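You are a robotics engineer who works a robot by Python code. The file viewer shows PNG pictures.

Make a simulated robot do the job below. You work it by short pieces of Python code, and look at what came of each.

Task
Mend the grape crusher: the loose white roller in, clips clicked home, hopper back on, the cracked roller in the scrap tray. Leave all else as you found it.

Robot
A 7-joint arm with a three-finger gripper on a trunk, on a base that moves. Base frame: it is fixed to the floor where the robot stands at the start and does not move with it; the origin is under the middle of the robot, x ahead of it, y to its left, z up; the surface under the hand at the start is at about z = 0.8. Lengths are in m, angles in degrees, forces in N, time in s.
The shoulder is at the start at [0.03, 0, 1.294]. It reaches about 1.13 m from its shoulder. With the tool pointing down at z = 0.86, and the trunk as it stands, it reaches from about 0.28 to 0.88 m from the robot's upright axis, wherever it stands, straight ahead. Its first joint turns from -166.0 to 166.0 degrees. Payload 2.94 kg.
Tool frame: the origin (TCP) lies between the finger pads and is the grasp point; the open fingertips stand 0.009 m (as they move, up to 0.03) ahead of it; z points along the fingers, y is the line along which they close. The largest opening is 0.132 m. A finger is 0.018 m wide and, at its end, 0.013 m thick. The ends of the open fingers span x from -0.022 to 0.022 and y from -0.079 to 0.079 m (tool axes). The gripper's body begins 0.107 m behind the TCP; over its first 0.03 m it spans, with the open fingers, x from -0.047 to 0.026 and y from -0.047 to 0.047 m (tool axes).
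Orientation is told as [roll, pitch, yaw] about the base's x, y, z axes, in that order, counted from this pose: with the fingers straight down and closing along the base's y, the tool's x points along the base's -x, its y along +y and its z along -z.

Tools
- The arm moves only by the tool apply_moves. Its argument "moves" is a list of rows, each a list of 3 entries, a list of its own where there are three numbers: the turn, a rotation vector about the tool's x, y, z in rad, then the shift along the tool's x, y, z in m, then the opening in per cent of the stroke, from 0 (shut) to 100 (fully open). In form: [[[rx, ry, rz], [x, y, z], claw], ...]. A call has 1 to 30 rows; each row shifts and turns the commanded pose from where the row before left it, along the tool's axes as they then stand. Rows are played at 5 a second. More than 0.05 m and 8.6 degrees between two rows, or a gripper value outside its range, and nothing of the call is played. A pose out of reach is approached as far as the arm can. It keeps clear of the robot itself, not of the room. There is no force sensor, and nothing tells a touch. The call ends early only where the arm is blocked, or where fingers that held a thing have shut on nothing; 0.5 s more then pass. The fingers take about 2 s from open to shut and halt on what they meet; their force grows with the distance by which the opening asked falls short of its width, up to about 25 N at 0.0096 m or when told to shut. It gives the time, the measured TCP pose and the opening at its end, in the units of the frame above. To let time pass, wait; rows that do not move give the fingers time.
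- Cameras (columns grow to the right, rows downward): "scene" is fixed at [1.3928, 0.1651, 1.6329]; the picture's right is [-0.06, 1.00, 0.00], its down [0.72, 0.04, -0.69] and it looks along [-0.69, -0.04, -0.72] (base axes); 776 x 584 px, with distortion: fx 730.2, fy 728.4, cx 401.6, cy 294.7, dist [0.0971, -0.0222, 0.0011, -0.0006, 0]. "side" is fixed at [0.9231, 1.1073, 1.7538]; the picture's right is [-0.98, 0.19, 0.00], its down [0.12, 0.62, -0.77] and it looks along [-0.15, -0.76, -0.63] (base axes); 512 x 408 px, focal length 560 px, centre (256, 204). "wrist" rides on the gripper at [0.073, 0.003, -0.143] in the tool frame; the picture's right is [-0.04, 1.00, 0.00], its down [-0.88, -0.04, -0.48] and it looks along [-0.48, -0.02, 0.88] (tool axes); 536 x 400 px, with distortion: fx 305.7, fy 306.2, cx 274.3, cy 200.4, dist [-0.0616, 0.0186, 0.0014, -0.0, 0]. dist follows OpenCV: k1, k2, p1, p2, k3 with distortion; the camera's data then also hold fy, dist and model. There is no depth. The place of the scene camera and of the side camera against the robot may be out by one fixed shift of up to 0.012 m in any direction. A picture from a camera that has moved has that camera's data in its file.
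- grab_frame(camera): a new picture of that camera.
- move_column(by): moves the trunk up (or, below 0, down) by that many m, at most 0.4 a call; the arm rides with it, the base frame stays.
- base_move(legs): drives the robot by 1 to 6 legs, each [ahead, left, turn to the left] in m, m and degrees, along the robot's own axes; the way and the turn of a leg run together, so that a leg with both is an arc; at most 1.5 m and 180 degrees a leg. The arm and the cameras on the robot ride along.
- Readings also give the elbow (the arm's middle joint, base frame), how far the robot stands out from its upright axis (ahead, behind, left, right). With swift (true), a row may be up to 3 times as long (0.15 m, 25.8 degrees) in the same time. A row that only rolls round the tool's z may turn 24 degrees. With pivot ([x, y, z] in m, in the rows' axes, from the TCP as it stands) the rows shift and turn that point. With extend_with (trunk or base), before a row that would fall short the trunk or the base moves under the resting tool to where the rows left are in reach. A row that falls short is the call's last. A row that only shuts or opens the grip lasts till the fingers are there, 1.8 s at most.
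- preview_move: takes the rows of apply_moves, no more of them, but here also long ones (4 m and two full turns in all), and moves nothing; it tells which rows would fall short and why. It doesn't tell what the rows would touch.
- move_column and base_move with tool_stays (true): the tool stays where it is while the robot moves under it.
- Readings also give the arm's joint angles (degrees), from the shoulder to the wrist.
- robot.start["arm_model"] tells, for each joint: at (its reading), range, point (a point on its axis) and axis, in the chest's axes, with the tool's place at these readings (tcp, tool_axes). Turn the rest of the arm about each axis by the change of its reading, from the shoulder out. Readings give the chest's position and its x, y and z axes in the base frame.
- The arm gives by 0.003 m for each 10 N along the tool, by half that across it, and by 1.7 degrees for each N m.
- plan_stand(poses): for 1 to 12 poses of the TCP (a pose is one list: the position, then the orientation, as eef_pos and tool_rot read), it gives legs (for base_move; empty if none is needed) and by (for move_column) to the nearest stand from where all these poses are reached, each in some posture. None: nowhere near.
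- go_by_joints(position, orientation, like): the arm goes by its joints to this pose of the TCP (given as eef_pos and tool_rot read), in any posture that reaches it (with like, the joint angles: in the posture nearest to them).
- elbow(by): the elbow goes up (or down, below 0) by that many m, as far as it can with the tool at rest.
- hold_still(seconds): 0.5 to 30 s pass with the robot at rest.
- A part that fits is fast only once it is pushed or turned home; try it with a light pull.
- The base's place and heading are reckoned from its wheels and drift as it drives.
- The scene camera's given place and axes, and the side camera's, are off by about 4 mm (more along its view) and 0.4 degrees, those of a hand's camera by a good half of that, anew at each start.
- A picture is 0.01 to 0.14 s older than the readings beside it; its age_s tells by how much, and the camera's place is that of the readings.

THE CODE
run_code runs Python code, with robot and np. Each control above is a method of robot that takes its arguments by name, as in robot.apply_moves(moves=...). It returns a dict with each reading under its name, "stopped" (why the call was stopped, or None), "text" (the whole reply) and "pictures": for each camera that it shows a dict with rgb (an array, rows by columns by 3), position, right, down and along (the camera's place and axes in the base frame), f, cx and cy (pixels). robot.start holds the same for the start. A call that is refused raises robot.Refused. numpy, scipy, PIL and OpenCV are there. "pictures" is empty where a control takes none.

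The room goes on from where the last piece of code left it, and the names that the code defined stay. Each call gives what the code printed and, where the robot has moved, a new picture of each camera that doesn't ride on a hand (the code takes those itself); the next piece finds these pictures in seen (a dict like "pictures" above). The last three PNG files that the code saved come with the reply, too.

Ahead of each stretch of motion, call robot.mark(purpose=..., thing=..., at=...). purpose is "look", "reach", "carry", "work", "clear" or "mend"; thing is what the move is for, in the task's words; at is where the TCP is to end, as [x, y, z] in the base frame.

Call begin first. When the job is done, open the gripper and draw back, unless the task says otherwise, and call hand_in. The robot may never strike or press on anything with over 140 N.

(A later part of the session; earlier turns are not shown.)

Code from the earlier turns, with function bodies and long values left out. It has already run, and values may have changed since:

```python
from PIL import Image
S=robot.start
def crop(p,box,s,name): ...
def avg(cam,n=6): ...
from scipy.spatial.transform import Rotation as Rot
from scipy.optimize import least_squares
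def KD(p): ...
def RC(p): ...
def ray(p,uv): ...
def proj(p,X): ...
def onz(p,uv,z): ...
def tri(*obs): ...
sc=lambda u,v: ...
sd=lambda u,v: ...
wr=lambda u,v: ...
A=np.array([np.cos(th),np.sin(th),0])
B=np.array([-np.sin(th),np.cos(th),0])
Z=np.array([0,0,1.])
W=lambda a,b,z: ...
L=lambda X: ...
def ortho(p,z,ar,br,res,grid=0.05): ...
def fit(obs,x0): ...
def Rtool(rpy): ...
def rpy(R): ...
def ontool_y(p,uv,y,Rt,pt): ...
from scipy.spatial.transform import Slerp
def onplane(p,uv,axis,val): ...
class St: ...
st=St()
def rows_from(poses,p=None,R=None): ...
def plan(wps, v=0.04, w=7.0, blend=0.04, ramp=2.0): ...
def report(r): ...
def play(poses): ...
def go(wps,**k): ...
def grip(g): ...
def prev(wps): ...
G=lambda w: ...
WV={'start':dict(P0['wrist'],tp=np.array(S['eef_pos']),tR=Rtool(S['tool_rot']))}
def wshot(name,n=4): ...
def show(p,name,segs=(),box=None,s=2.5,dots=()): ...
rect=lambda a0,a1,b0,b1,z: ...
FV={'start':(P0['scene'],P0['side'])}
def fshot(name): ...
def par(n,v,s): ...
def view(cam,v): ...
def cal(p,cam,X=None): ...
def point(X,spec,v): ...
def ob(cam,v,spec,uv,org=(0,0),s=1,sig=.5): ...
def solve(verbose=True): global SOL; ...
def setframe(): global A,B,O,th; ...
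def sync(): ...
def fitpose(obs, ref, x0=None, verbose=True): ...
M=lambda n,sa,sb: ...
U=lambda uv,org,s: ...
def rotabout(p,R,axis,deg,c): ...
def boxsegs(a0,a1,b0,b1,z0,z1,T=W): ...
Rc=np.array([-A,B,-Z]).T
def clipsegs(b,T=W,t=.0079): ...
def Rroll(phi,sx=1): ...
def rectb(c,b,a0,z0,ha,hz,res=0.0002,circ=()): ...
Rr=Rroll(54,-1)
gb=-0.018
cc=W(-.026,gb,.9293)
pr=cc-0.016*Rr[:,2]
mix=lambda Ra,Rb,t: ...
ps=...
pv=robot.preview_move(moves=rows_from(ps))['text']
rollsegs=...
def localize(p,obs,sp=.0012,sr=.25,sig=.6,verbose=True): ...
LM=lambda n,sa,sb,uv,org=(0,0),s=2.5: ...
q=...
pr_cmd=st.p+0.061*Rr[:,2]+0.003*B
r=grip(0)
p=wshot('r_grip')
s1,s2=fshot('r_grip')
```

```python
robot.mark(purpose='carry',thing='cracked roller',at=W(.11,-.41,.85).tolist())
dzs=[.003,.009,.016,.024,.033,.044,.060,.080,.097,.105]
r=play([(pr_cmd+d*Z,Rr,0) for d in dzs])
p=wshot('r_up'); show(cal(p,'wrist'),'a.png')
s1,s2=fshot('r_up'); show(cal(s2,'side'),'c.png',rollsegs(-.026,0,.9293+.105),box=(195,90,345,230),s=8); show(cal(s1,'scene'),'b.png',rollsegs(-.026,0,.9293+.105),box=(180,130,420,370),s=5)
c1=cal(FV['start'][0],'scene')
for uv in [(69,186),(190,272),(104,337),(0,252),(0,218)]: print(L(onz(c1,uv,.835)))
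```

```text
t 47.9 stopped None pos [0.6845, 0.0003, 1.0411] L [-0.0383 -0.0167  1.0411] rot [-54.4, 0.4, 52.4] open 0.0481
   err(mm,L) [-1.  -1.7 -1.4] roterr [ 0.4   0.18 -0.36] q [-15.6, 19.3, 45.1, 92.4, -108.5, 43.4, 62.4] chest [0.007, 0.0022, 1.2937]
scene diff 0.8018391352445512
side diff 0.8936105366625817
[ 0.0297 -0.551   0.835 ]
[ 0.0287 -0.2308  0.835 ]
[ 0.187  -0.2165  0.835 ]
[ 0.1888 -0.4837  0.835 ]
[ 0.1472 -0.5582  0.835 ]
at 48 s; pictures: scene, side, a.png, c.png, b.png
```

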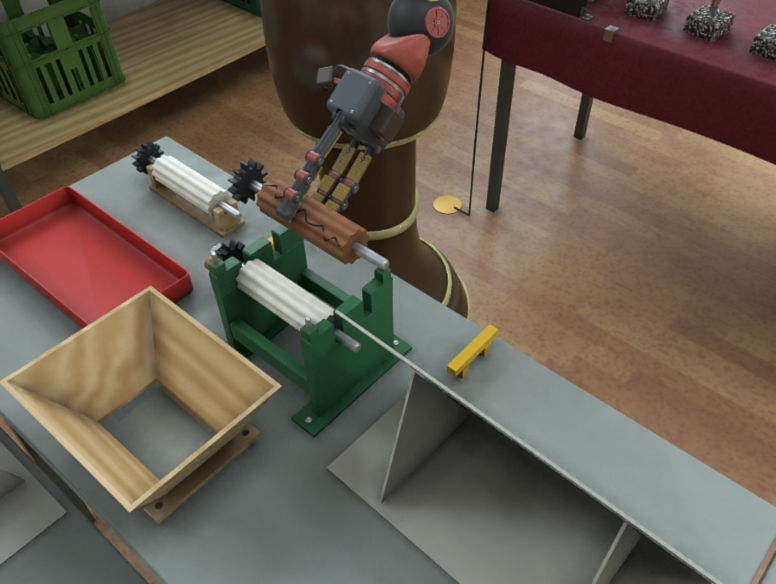

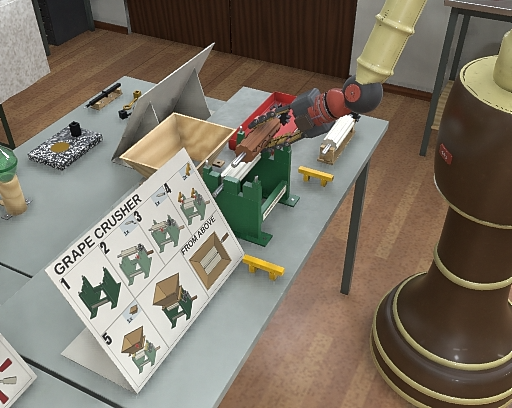

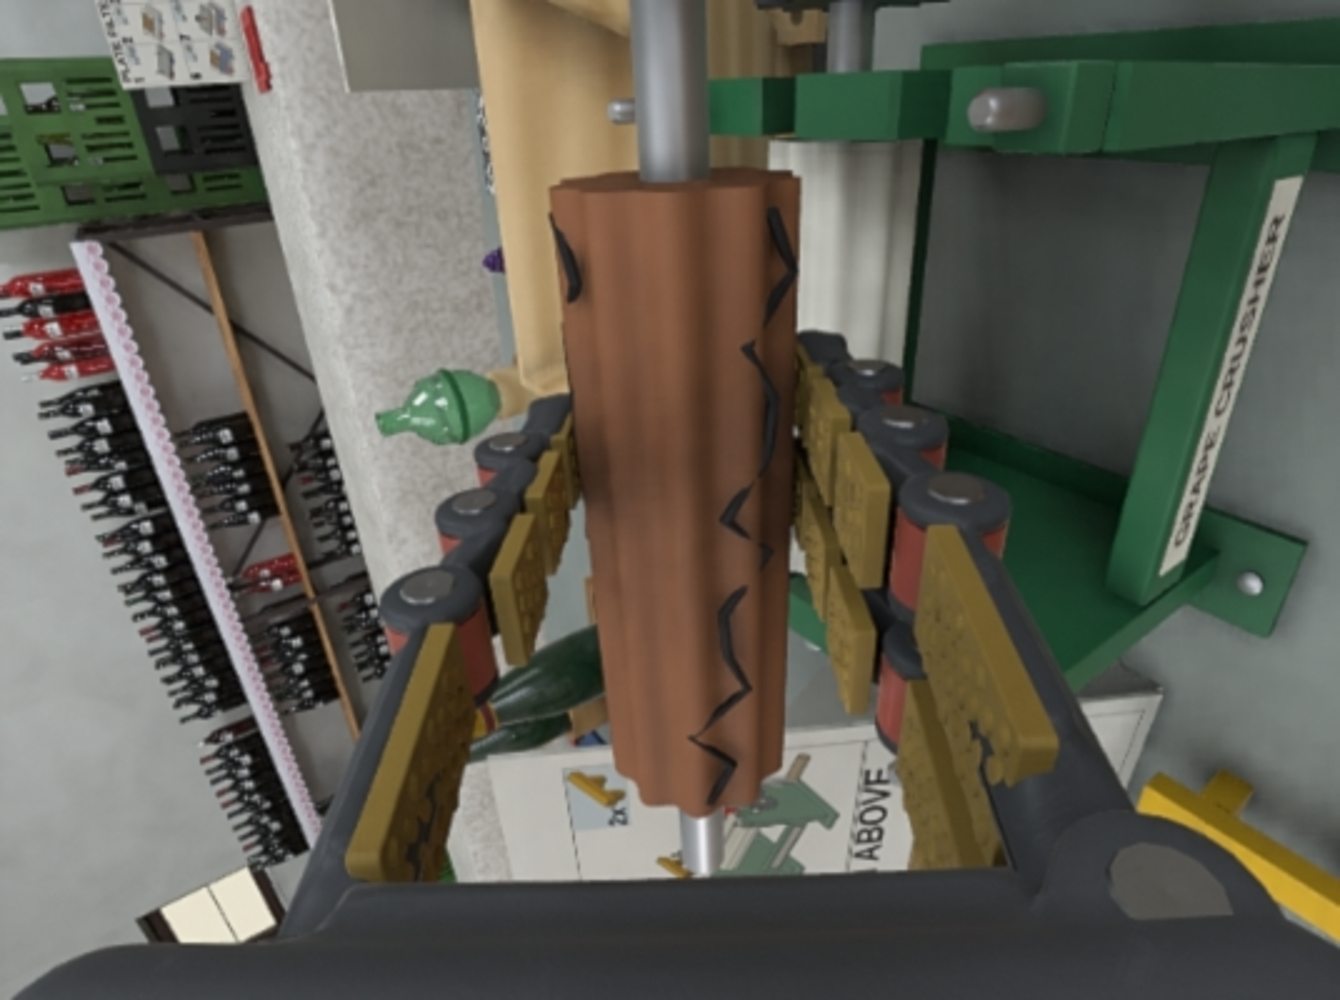

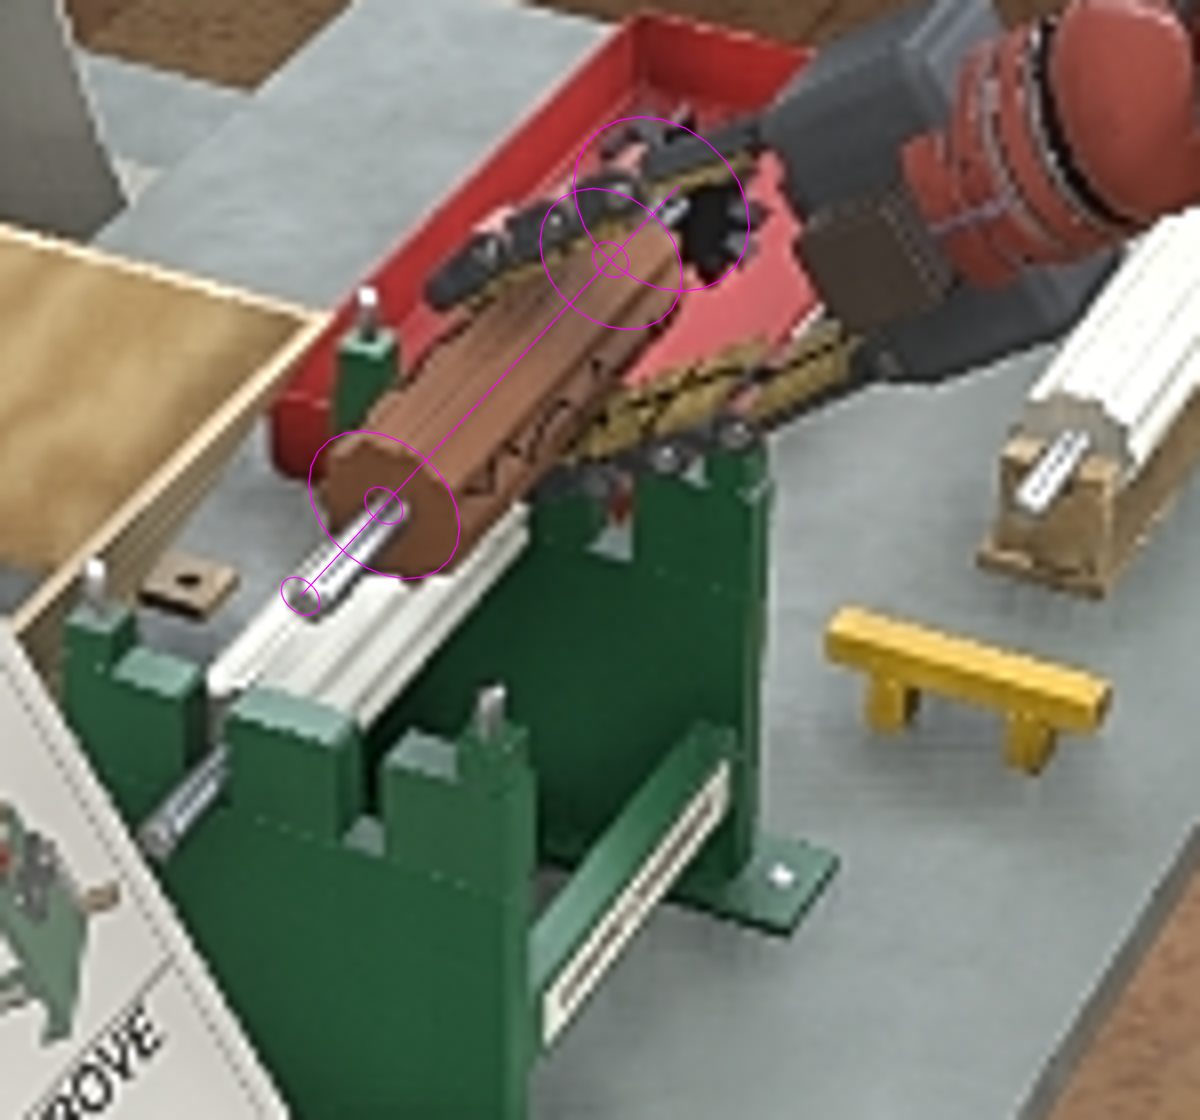

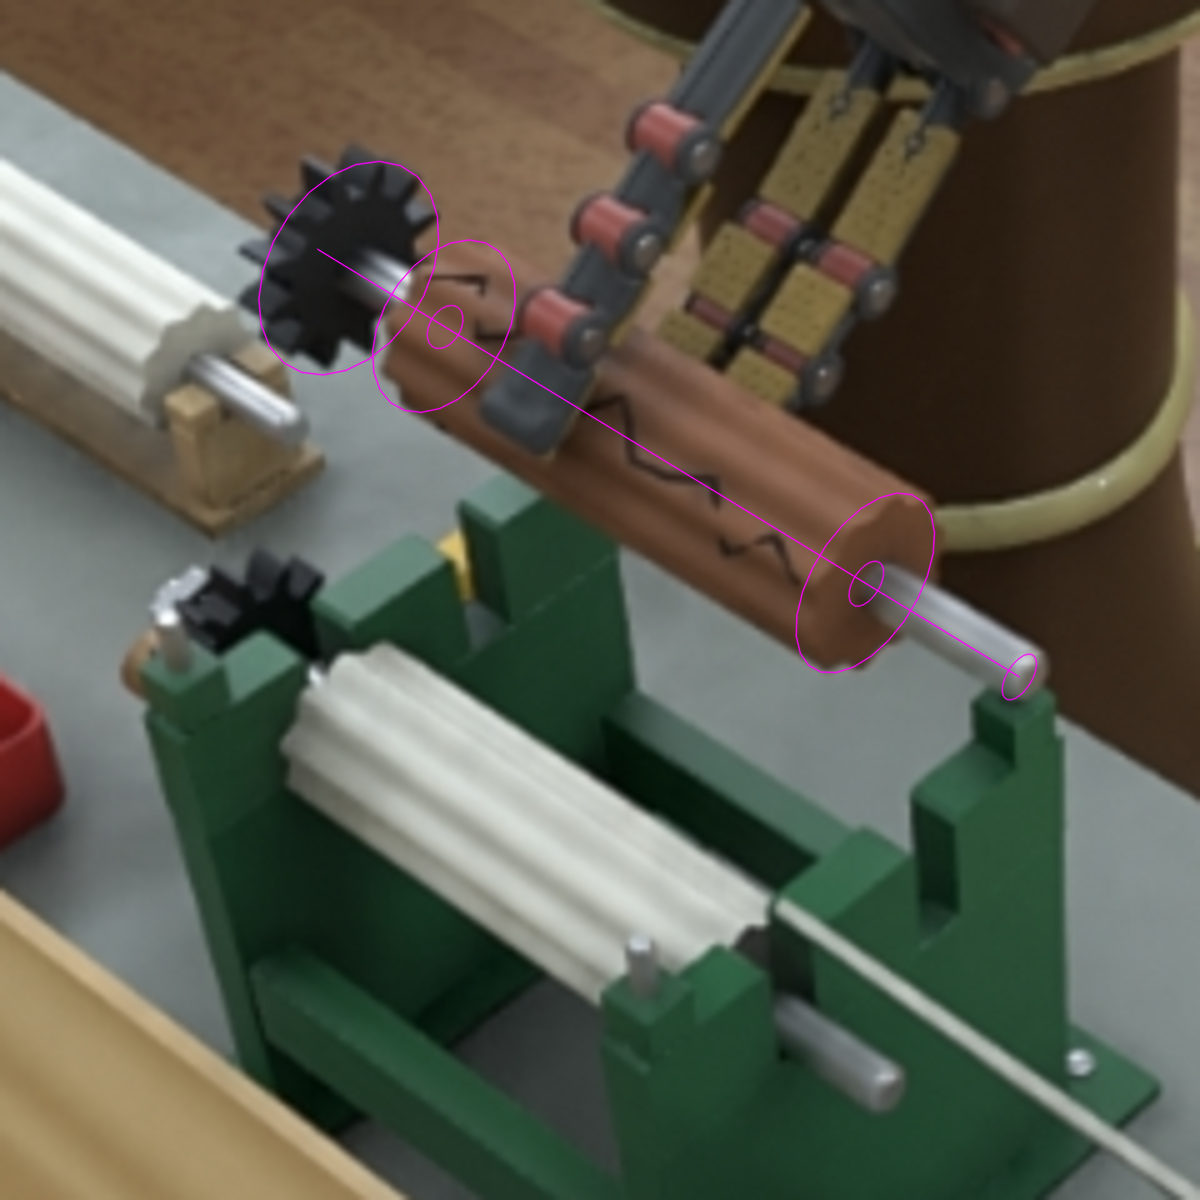

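```python
Rt_=Rot.from_rotvec(A*np.radians(-1.6)).as_matrix()@Rroll(4,-1)
pt_=W(.107,-.407,.8455)
robot.mark(purpose='carry',thing='cracked roller',at=pt_.tolist())
ps=plan([(W(.107,-.407,1.045),mix(Rr,Rt_,.8),0),(pt_+0.05*Z,Rt_,0),(pt_+0.008*Z,Rt_,0)],v=0.042,blend=0.09,ramp=2)+[(pt_+0.003*Z,Rt_,0),(pt_,Rt_,0)]
pv=robot.preview_move(moves=rows_from(ps))['text']; print(len(ps),pv)
if 'every row' in pv:
    r=play(ps)
    p=wshot('r_down'); show(p,'a.png',s=2)
    s1,s2=fshot('r_down'); show(s1,'b.png',box=(0,130,260,360),s=4)
```

```text
18 every row is in reach
t 53.1 stopped None pos [0.5623, -0.3984, 0.8473] L [ 0.1085 -0.4069  0.8473] rot [-4.4, 1.9, 52.5] open 0.0481
   err(mm,L) [1.5 0.1 1.8] roterr [ 0.4   0.29 -0.18] q [36.1, 64.7, -5.6, 94.1, -5.0, 22.2, -84.2] chest [0.0063, -0.0022, 1.2934]
scene diff 0.8033322741609
side diff 0.8915505004084967
at 53 s; pictures: scene, side, a.png, b.png
```

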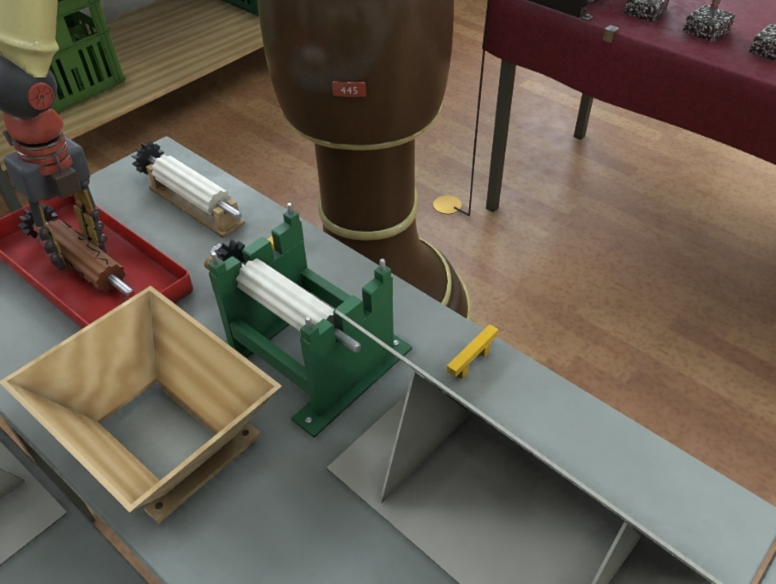

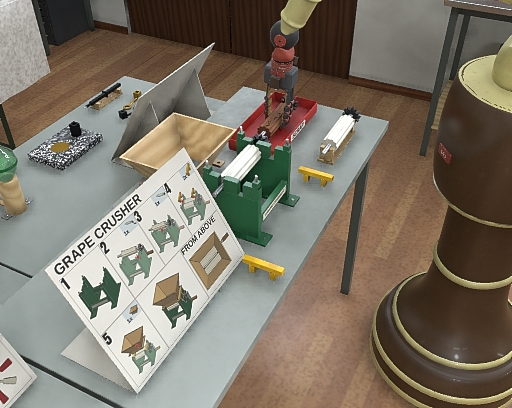

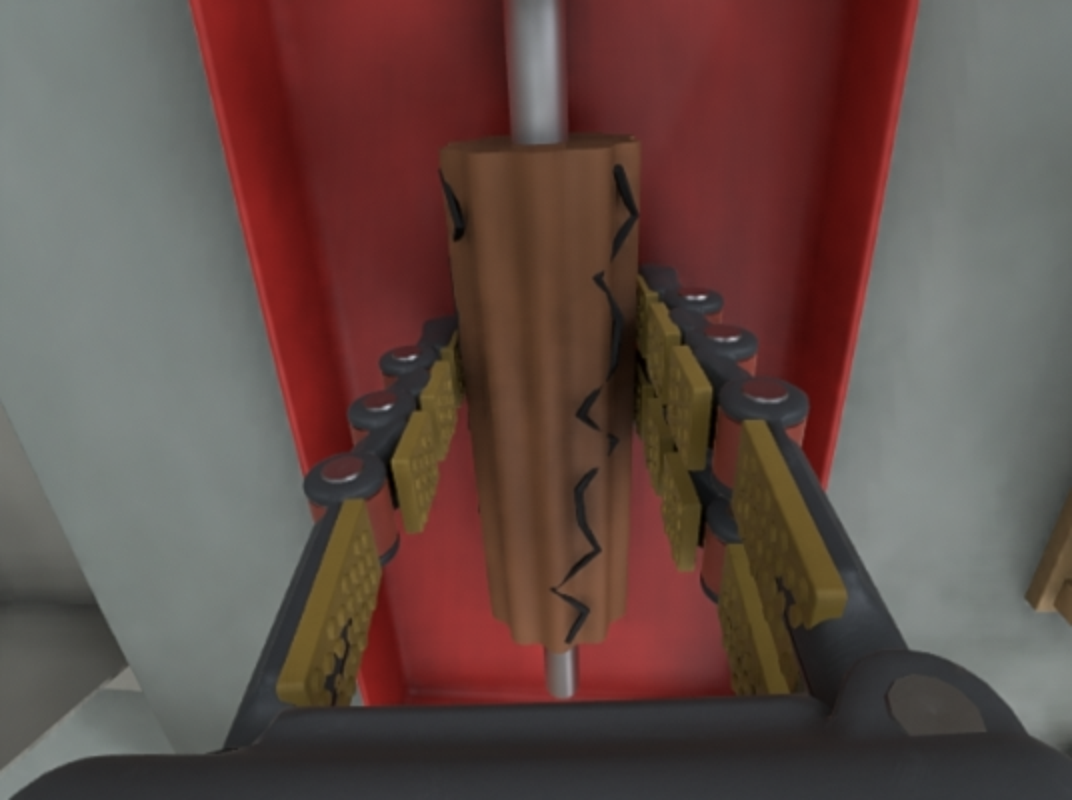

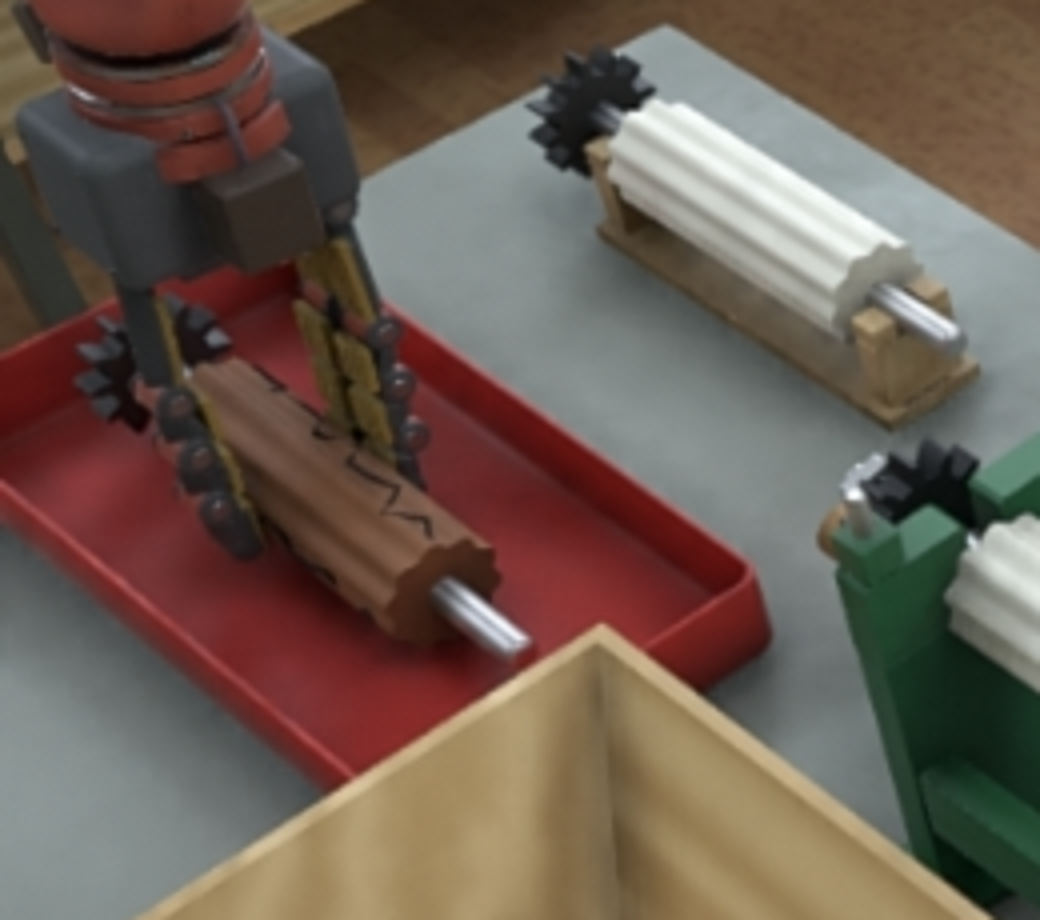

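```python
robot.mark(purpose='clear',thing='cracked roller',at=W(.107,-.407,.93).tolist())
r=grip(G(.064))
Rn=Rroll(24,-1); cn=W(-.1008,-.408,.844); pn=cn-0.0155*Rn[:,2]
robot.mark(purpose='reach',thing='loose white roller',at=pn.tolist())
ps=plan([(W(.103,-.407,.945),Rt_,G(.064)),(cn-0.115*Rn[:,2]+0.005*A,Rn,G(.064)),(cn-0.072*Rn[:,2],Rn,G(.064))],v=0.042,blend=0.04,ramp=2)
pv=robot.preview_move(moves=rows_from(ps))['text']; print(len(ps),pv)
if 'every row' in pv:
    r=play(ps)
    p=wshot('n_pre'); show(cal(p,'wrist'),'a.png',rollsegs(-.1008,-.391,.844))
    s1,s2=fshot('n_pre')
    c1=cal(FV['r_down'][0],'scene'); c2=cal(FV['r_down'][1],'side')
    cg=[(-.1008,.844,.03)];cg2=[(.026,.9293,.03)]
    im=np.vstack([np.hstack([rectb(c1,-.501,-.1008,.844,.04,.04,circ=cg),rectb(c2,-.501,-.1008,.844,.04,.04,circ=cg),rectb(cal(FV['r_up'][0],'scene'),-.111,-.028,1.035,.04,.04)]),np.hstack([rectb(c1,-.1105,.026,.9293,.04,.04,circ=cg2),rectb(c2,-.1105,.026,.9293,.04,.04,circ=cg2),rectb(cal(FV['c2_pre'][0],'scene'),-.1105,.026,.9293,.04,.04,circ=cg2)])])
    Image.fromarray(im).save('b.png')
```

```text
t 54.0 stopped None pos [0.5624, -0.3985, 0.8475] L [ 0.1087 -0.407   0.8475] rot [-4.3, 1.9, 52.5] open 0.0637
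   err(mm,L) [1.7 0.  2. ] roterr [ 0.3   0.29 -0.18] q [36.1, 64.8, -5.6, 93.9, -4.9, 22.4, -84.2] chest [0.007, -0.0033, 1.2938]
11 every row is in reach
t 58.0 stopped None pos [0.3734, -0.2542, 0.9369] L [-0.1291 -0.4082  0.9369] rot [-23.9, 0.2, 52.4] open 0.0637
   err(mm,L) [ 1.  -0.2 27.1] roterr [-0.1   0.16 -0.14] q [36.3, -30.8, 96.2, 90.0, -42.9, 0.9, -45.9] chest [0.0038, 0.0001, 1.2946]
scene diff 0.8014632761380219
side diff 0.8945408241421569
at 58 s; pictures: scene, side, a.png, b.png
```

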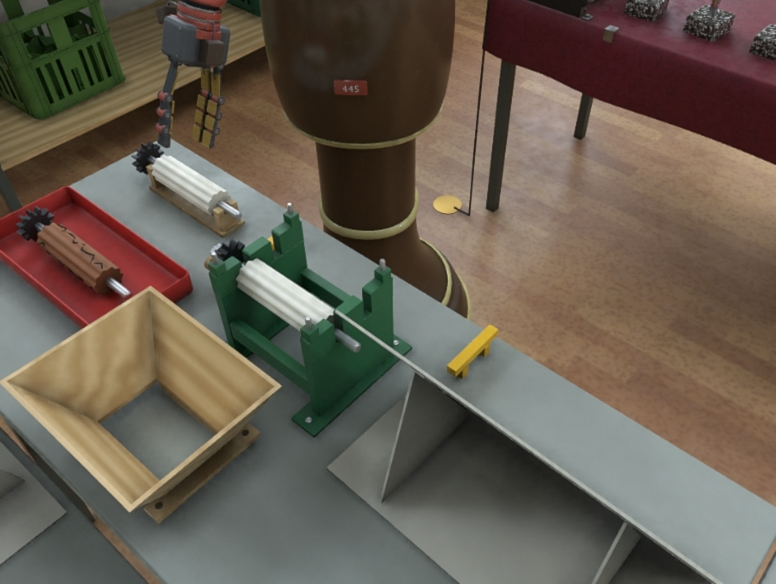

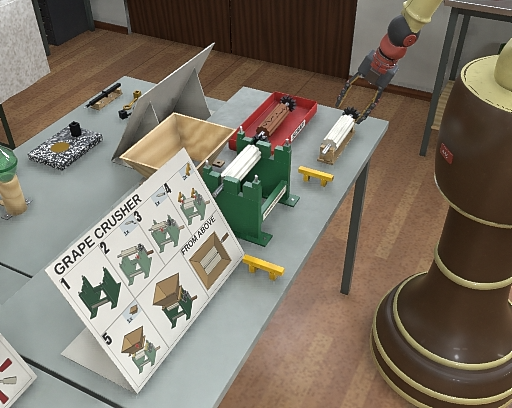

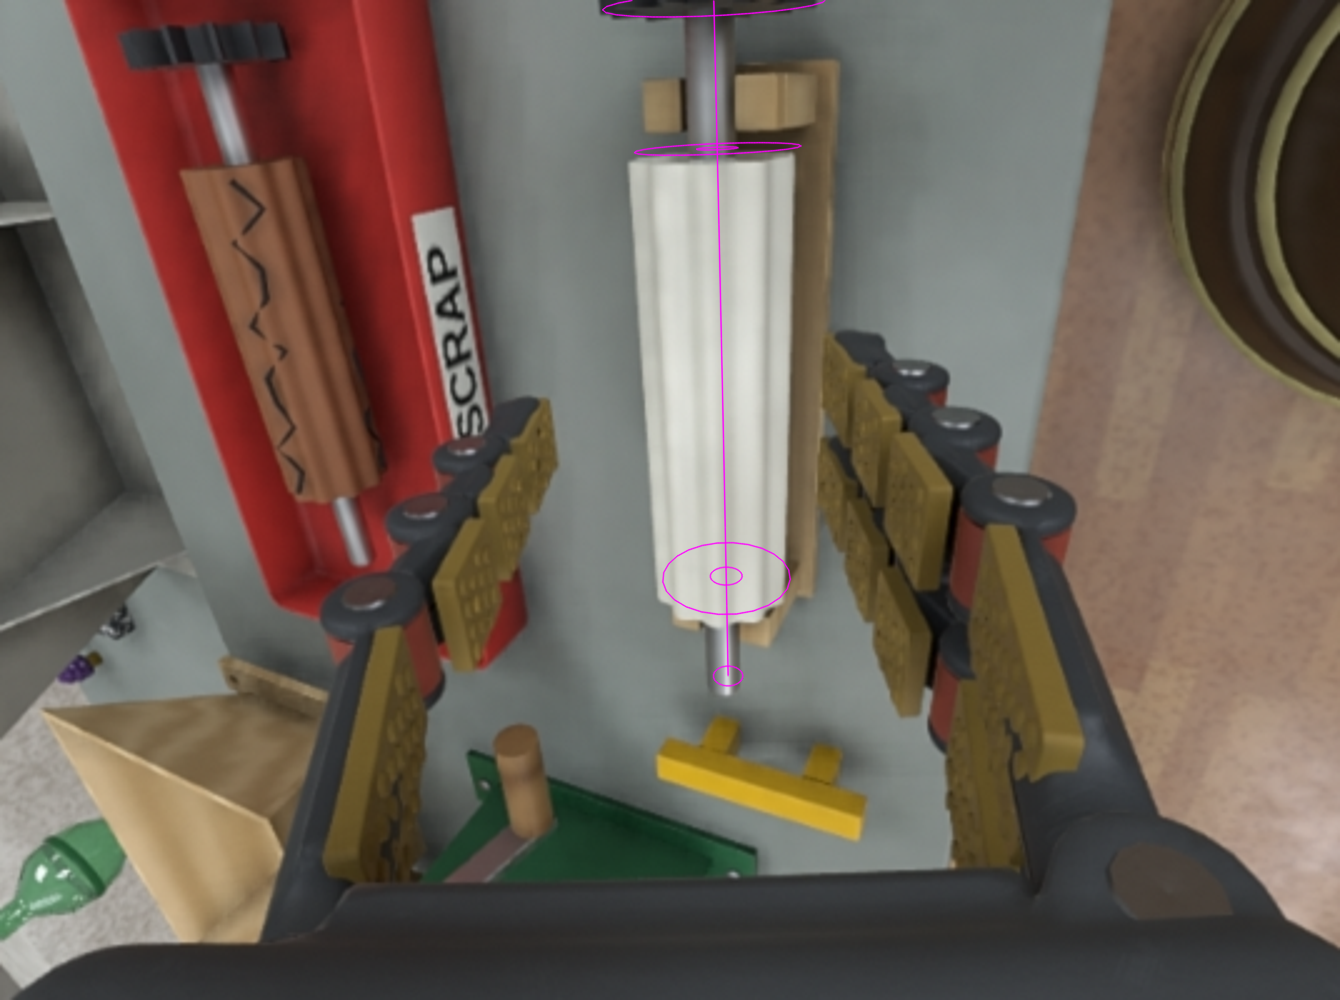

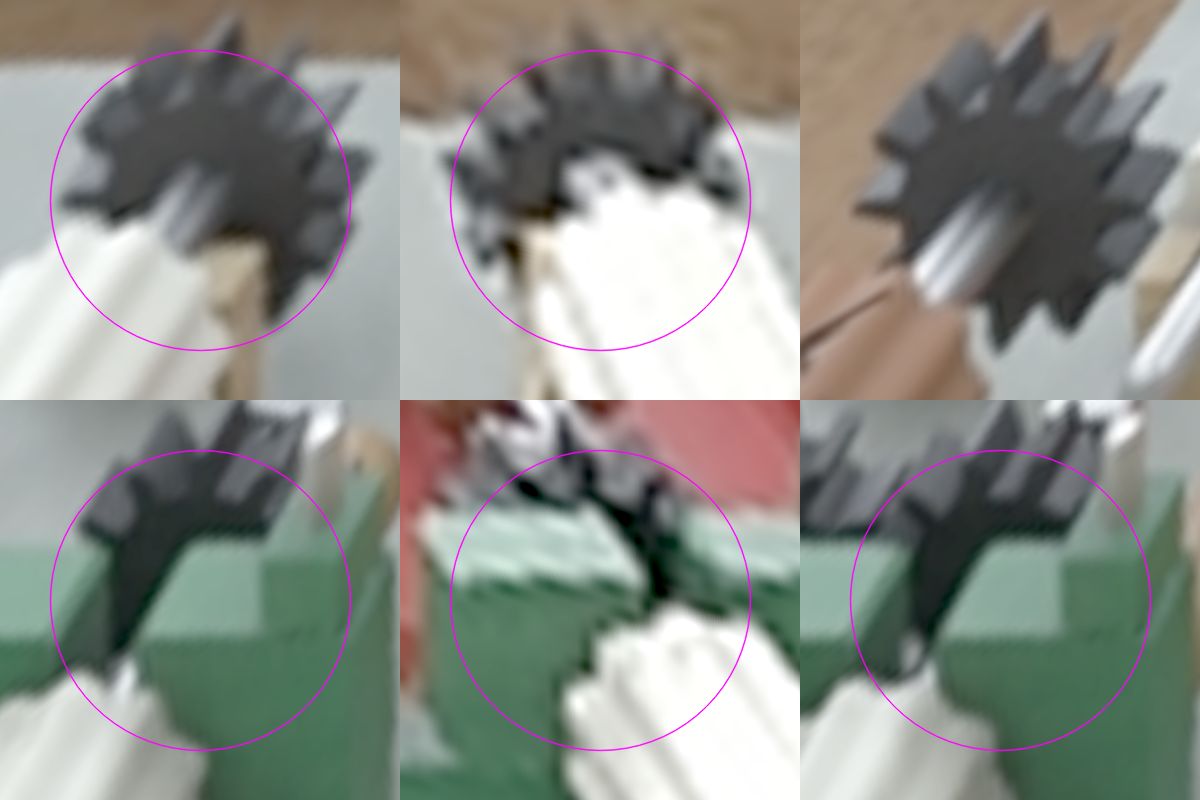

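```python
print(st.last['text'])
rr=robot.grab_frame(camera='wrist'); print(rr['text'])
AM=S['arm_model']
def fk(q,chest=None,full=False):
    T=np.eye(4); pts_=[]
    for i in range(7):
        ax=np.array(AM['axis'][i]); ax=ax/np.linalg.norm(ax); pt=np.array(AM['point'][i]); Q=Rot.from_rotvec(ax*np.radians(q[i]-AM['at'][i])).as_matrix()
        pts_.append(T[:3,:3]@pt+T[:3,3])
        Ti=np.eye(4); Ti[:3,:3]=Q; Ti[:3,3]=pt-Q@pt; T=T@Ti
    cp=np.array(st.last['chest position']); CR=np.array(st.last['chest axes']).T
    p=cp+CR@(T[:3,:3]@np.array(AM['tcp'])+T[:3,3]); R=CR@T[:3,:3]@np.array(AM['tool_axes']).T
    return (p,R,[cp+CR@x for x in pts_]) if full else (p,R)
q=st.last['joint angles']; pp,RR,pl=fk(q,full=True); print(pp,rpy(RR)); print(np.array(pl))
def ik(p,R,q0,q3):
    def f(q):
        a,b=fk(q); return np.r_[(a-p)*1000,np.degrees(Rot.from_matrix(b@R.T).as_rotvec())*3,(q[2]-q3)*.05,(q-np.array(q0))*1e-3]
    r=least_squares(f,q0); return r.x.round(1),np.abs(r.fun[:6]).max().round(2)
for phi in (24,9,-6):
    R_=Rroll(phi,-1)
    for q3 in (20,45,60,75,90): print(phi,q3,*ik(cn-0.0155*R_[:,2],R_,[36,10,q3,100,-10,10,-80],q3))
```

```text
time: 58.0
eef_pos: [0.3734, -0.2542, 0.9369]
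tool_rot: [-23.9, 0.2, 52.4]
opening: 0.0637
joint angles: [36.3, -30.8, 96.2, 90.0, -42.9, 0.9, -45.9]
elbow: [0.1148, -0.0629, 1.5417]
out of reach, approached as far as the arm can: row 10 (row 10: joint 3 at its end (1 is at the shoulder); short by 0.012 m and 0.0 degrees)
joints allow a turn about the tool's z of: [360.0, -240.0]
trunk travel left (down, up): [-0.358, 0.182]
robot x, y, heading: [0.0048, -0.0073, -0.1]
stands out: [0.42, 0.27, 0.281, 0.294]
chest position: [0.0038, 0.0001, 1.2946]
chest axes: [[1.0, 0.0, -0.0018], [0.0, 1.0, 0.0001], [0.0018, -0.0001, 1.0]]
taken
[ 0.3706 -0.2518  0.9409] [-24.0674   0.1008  52.3547]
[[ 0.0299  0.0021  1.1178]
 [ 0.0296  0.0024  1.2958]
 [-0.0629  0.0706  1.4875]
 [ 0.1148 -0.06    1.5433]
 [ 0.1897 -0.1151  1.4406]
 [ 0.2843 -0.1846  1.1856]
 [ 0.3068 -0.2022  1.1217]]
24 20 [ 36.5  44.2  20.  126.2   0.8 -34.3 -89.6] 0.0
24 45 [ 36.5  28.3  45.  111.1   1.  -28.3 -89.8] 0.0
24 60 [ 36.5  17.9  60.  101.5   1.2 -23.3 -90. ] 0.0
24 75 [ 36.5   6.9  75.   91.7   1.5 -17.5 -90.4] 0.0
24 90 [ 36.5  -4.6  90.   81.6   2.5 -10.9 -91.3] 0.0
9 20 [ 36.7  41.2  20.  117.7   1.   -7.8 -90. ] 0.0
9 45 [ 36.7  26.3  45.  102.1   3.2  -2.3 -92.2] 0.0
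9 60 [ 36.7  16.8  60.   92.   -3.2   2.3 -85.8] 0.0
9 75 [ 36.7   7.1  75.   81.3  -1.    7.7 -88.1] 0.0
9 90 [ 36.7  -2.7  90.   70.   -0.5  13.8 -88.5] 0.0
-6 20 [ 36.8  43.1  20.  106.5   0.4  16.6 -89.6] 0.0
-6 45 [ 36.8  29.3  45.   90.2   0.3  21.7 -89.5] 0.0
-6 60 [ 36.8  20.9  60.   79.2   0.3  26.  -89.4] 0.0
-6 75 [ 36.8  12.7  75.   67.3   0.2  31.2 -89.4] 0.0
-6 90 [ 36.8   5.   90.   54.1   0.2  37.1 -89.3] 0.0
at 58 s; pictures: none, as the robot has not moved
```

```python
sync()
Rn=Rroll(-6,-1); pn=cn-0.0155*Rn[:,2]
robot.mark(purpose='reach',thing='loose white roller',at=pn.tolist())
ps=plan([(cn-0.082*Rn[:,2],mix(st.R,Rn,.85),G(.064)),(cn-0.062*Rn[:,2],Rn,G(.064))],v=0.03,w=7,blend=0.02,ramp=1)
pv=robot.preview_move(moves=rows_from(ps))['text']; print(len(ps),pv)
if 'every row' in pv:
    r=play(ps); print(r['text'])
    p=wshot('n_pre2'); show(cal(p,'wrist'),'a.png',rollsegs(-.1008,-.391,.844))
    s1,s2=fshot('n_pre2')
```

```text
6 would fall short: row 4 (row 4: the arm can't take that pose from this posture; short by 0.005 m and 5.0 degrees; another posture of the arm reaches the last pose; with extend_with the robot looks for a place from which the rows are in reach)
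at 58 s; pictures: scene, side
```

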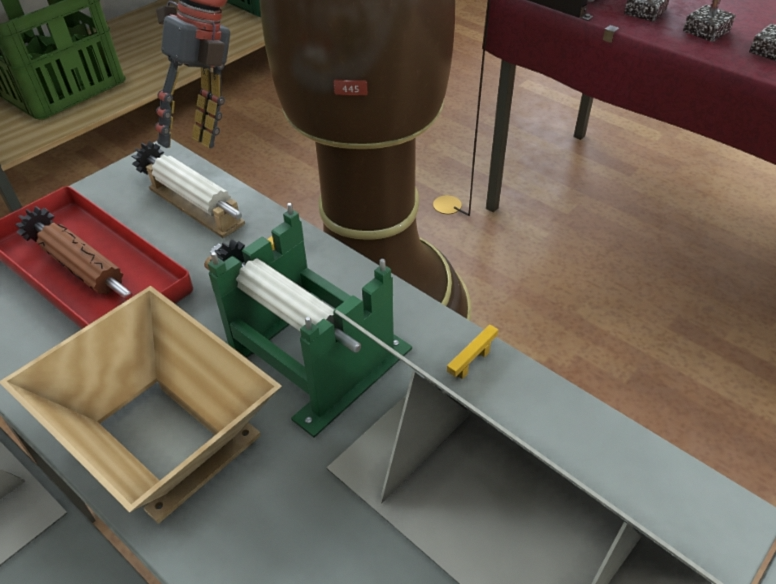

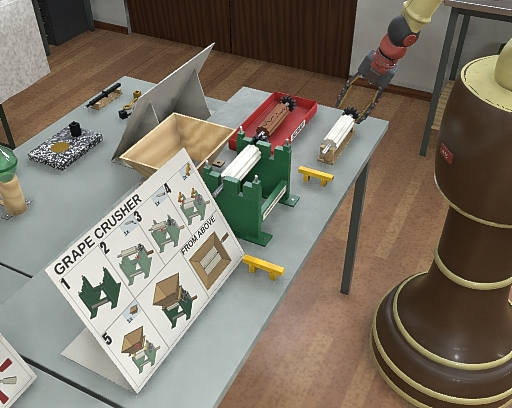

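```python
for w_,v_,rp in [(7,.03,2),(5,.03,1),(5,.03,2),(3,.02,2)]:
    ps=plan([(cn-0.082*Rn[:,2],mix(st.R,Rn,.85),G(.064)),(cn-0.062*Rn[:,2],Rn,G(.064))],v=v_,w=w_,blend=0.02,ramp=rp)
    ps2=ps+[(cn-0.04*Rn[:,2],Rn,50),(pn,Rn,50)]
    print(w_,len(ps),robot.preview_move(moves=rows_from(ps2))['text'])
q0=np.array(st.last['joint angles'])
for q3 in (50,65,80):
    q1,e=ik(cn-0.075*Rn[:,2],Rn,[36,10,q3,100,-10,10,-80],q3); print(q1)
    for t in np.linspace(0,1,6):
        a,b=fk(q0+(q1-q0)*t); print('  ',L(a),rpy(b).round(0))
```

```text
7 7 every row is in reach
5 7 every row is in reach
5 8 would fall short: row 5 (row 5: the arm can't take that pose from this posture; short by 0.003 m and 2.0 degrees; another posture of the arm reaches the last pose; with extend_with the robot looks for a place from which the rows are in reach)
3 12 every row is in reach
[ 36.8  18.9  50.   88.5   0.2  28.7 -89.4]
   [-0.1329 -0.408   0.9409] [-24.   0.  52.]
   [-0.1218 -0.4226  0.9455] [-19.   3.  51.]
   [-0.113  -0.4304  0.945 ] [-13.   5.  51.]
   [-0.1057 -0.4306  0.9398] [-7.  5. 51.]
   [-0.0993 -0.423   0.9307] [-0.  3. 52.]
   [-0.0928 -0.4078  0.9183] [ 6.  0. 52.]
[ 36.8  10.3  65.   77.4   0.2  33.4 -89.4]
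   [-0.1329 -0.408   0.9409] [-24.   0.  52.]
   [-0.1204 -0.4251  0.9419] [-19.   4.  51.]
   [-0.1116 -0.4341  0.9395] [-13.   5.  50.]
   [-0.1051 -0.4342  0.9343] [-7.  6. 51.]
   [-0.0993 -0.4253  0.9272] [-0.  4. 52.]
   [-0.0927 -0.4077  0.919 ] [ 6.  0. 52.]
[ 36.8   2.   80.   65.3   0.2  38.8 -89.3]
   [-0.1329 -0.408   0.9409] [-24.   0.  52.]
   [-0.1178 -0.4278  0.9387] [-19.   4.  51.]
   [-0.1084 -0.4383  0.9345] [-14.   6.  50.]
   [-0.1025 -0.4383  0.9291] [-7.  6. 50.]
   [-0.098  -0.4279  0.9234] [-0.  4. 51.]
   [-0.0928 -0.4077  0.9187] [ 6. -0. 52.]
at 58 s; pictures: scene, side
```

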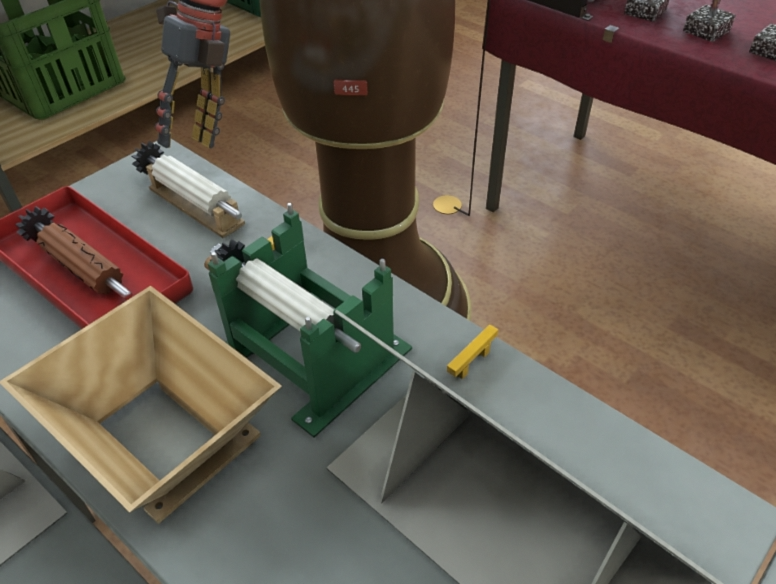

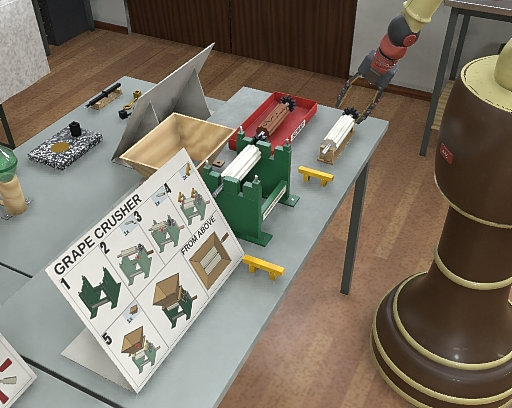

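```python
tp_=cn-0.075*Rn[:,2]
r=robot.go_by_joints(position=tp_.tolist(),orientation=rpy(Rn).tolist(),like=[36.8,18.9,50,88.5,0.2,28.7,-89.4])
st.p,st.R=tp_,Rn; report(r); print(r['text'])
p=wshot('n_pre2'); show(cal(p,'wrist'),'a.png',rollsegs(-.1008,-.391,.844))
s1,s2=fshot('n_pre2')
```

```text
t 61.0 stopped None pos [0.4026, -0.2764, 0.9196] L [-0.0924 -0.4079  0.9196] rot [6.1, 0.0, 52.2] open 0.0637
   err(mm,L) [0.5 0.1 1. ] roterr [-0.1  -0.01  0.14] q [36.8, 10.5, 62.6, 80.6, 0.3, 32.1, -89.3] chest [0.0046, -0.0029, 1.2941]
time: 61.0
eef_pos: [0.4026, -0.2764, 0.9196]
tool_rot: [6.1, 0.0, 52.2]
opening: 0.0637
joint angles: [36.8, 10.5, 62.6, 80.6, 0.3, 32.1, -89.3]
elbow: [0.2434, -0.1613, 1.5419]
trunk travel left (down, up): [-0.358, 0.182]
robot x, y, heading: [0.0048, -0.0073, -0.1]
stands out: [0.49, 0.27, 0.279, 0.367]
chest position: [0.0046, -0.0029, 1.2941]
chest axes: [[1.0, 0.0, -0.0037], [0.0, 1.0, 0.0013], [0.0037, -0.0013, 1.0]]
scene diff 0.8035852986866262
side diff 0.8962529998978758
at 61 s; pictures: scene, side, a.png
```

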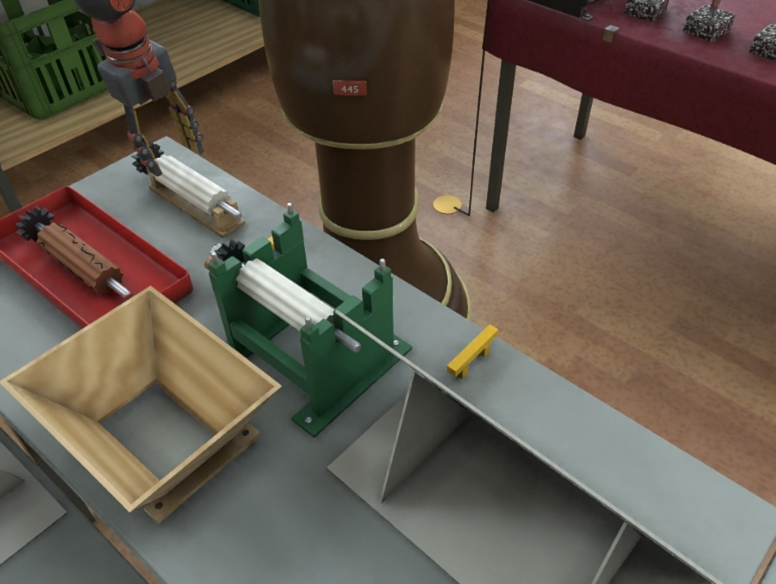

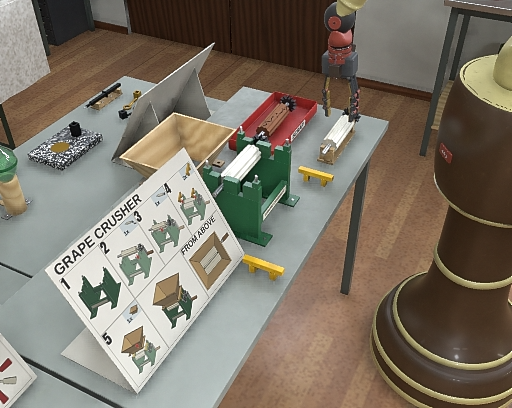

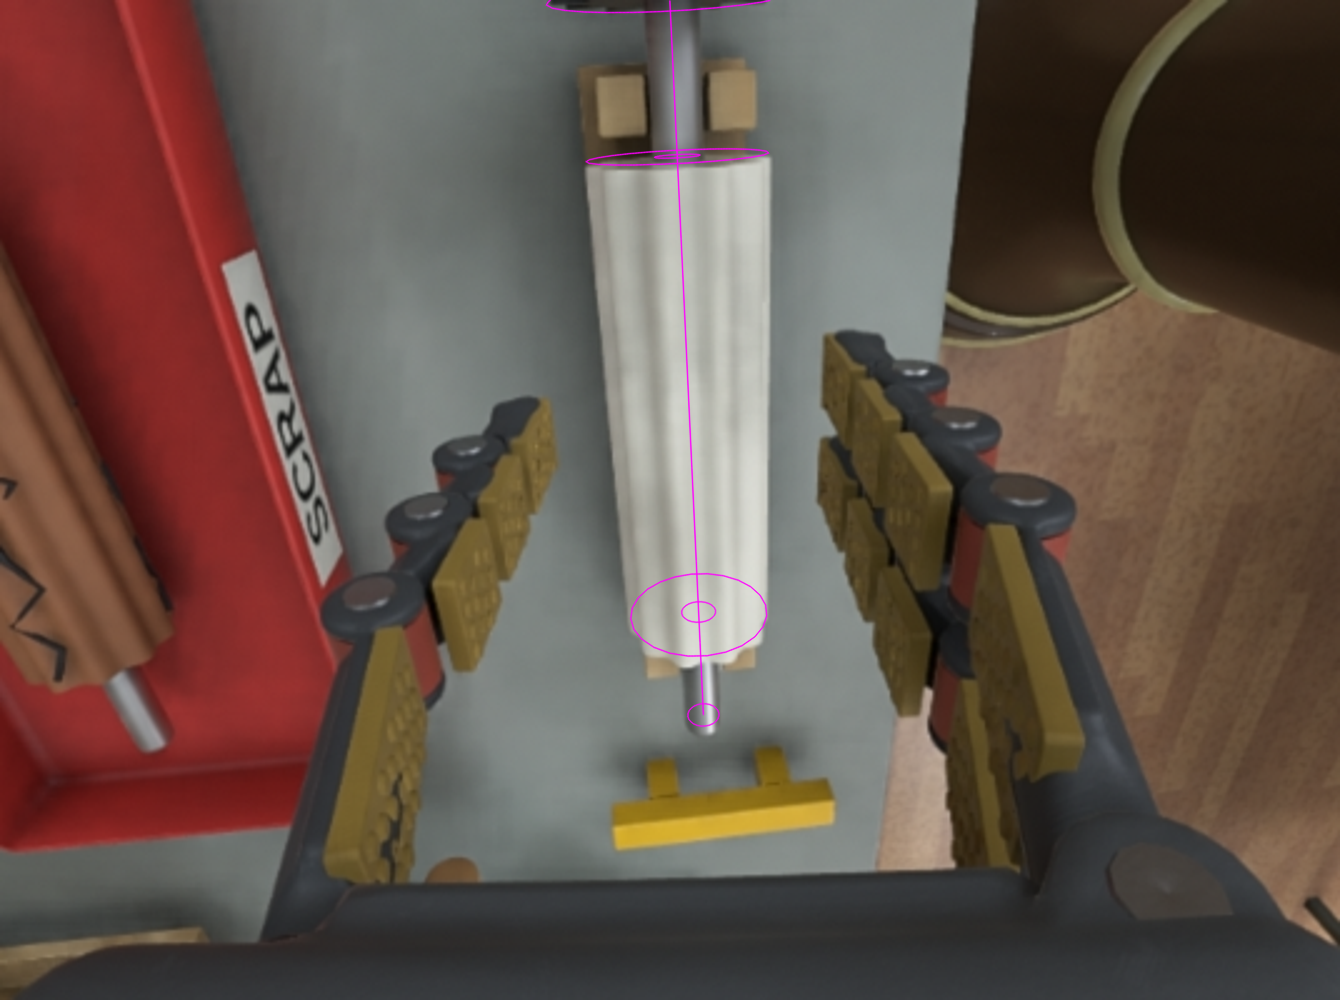

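```python
pn=st.p+0.0585*Rn[:,2]+0.001*B
r=go([(pn,Rn,G(.058))],v=0.022)
r=grip(0)
p=wshot('n_grip'); 
Image.fromarray(np.hstack([show(WV['r_up'],None,box=(190,0,350,360),s=4),show(p,None,box=(190,0,350,360),s=4)])).save('a.png')
```

```text
t 62.5 stopped None pos [0.3965, -0.2712, 0.8622] L [-0.1004 -0.4075  0.8622] rot [6.1, 0.0, 52.2] open 0.0589
   err(mm,L) [-1.4 -0.5  1.8] roterr [-0.1  -0.01  0.14] q [36.7, 16.8, 64.7, 77.3, 0.4, 26.9, -89.2] chest [0.0045, -0.0029, 1.2941]
t 64.2 stopped None pos [0.3965, -0.2713, 0.8625] L [-0.1004 -0.4076  0.8625] rot [6.2, 0.0, 52.2] open 0.0474
   err(mm,L) [-1.3 -0.6  2.1] roterr [-0.2  -0.01  0.14] q [36.7, 17.0, 64.6, 77.1, 0.5, 27.3, -89.3] chest [0.0044, -0.0029, 1.2941]
at 64 s; pictures: scene, side, a.png
```

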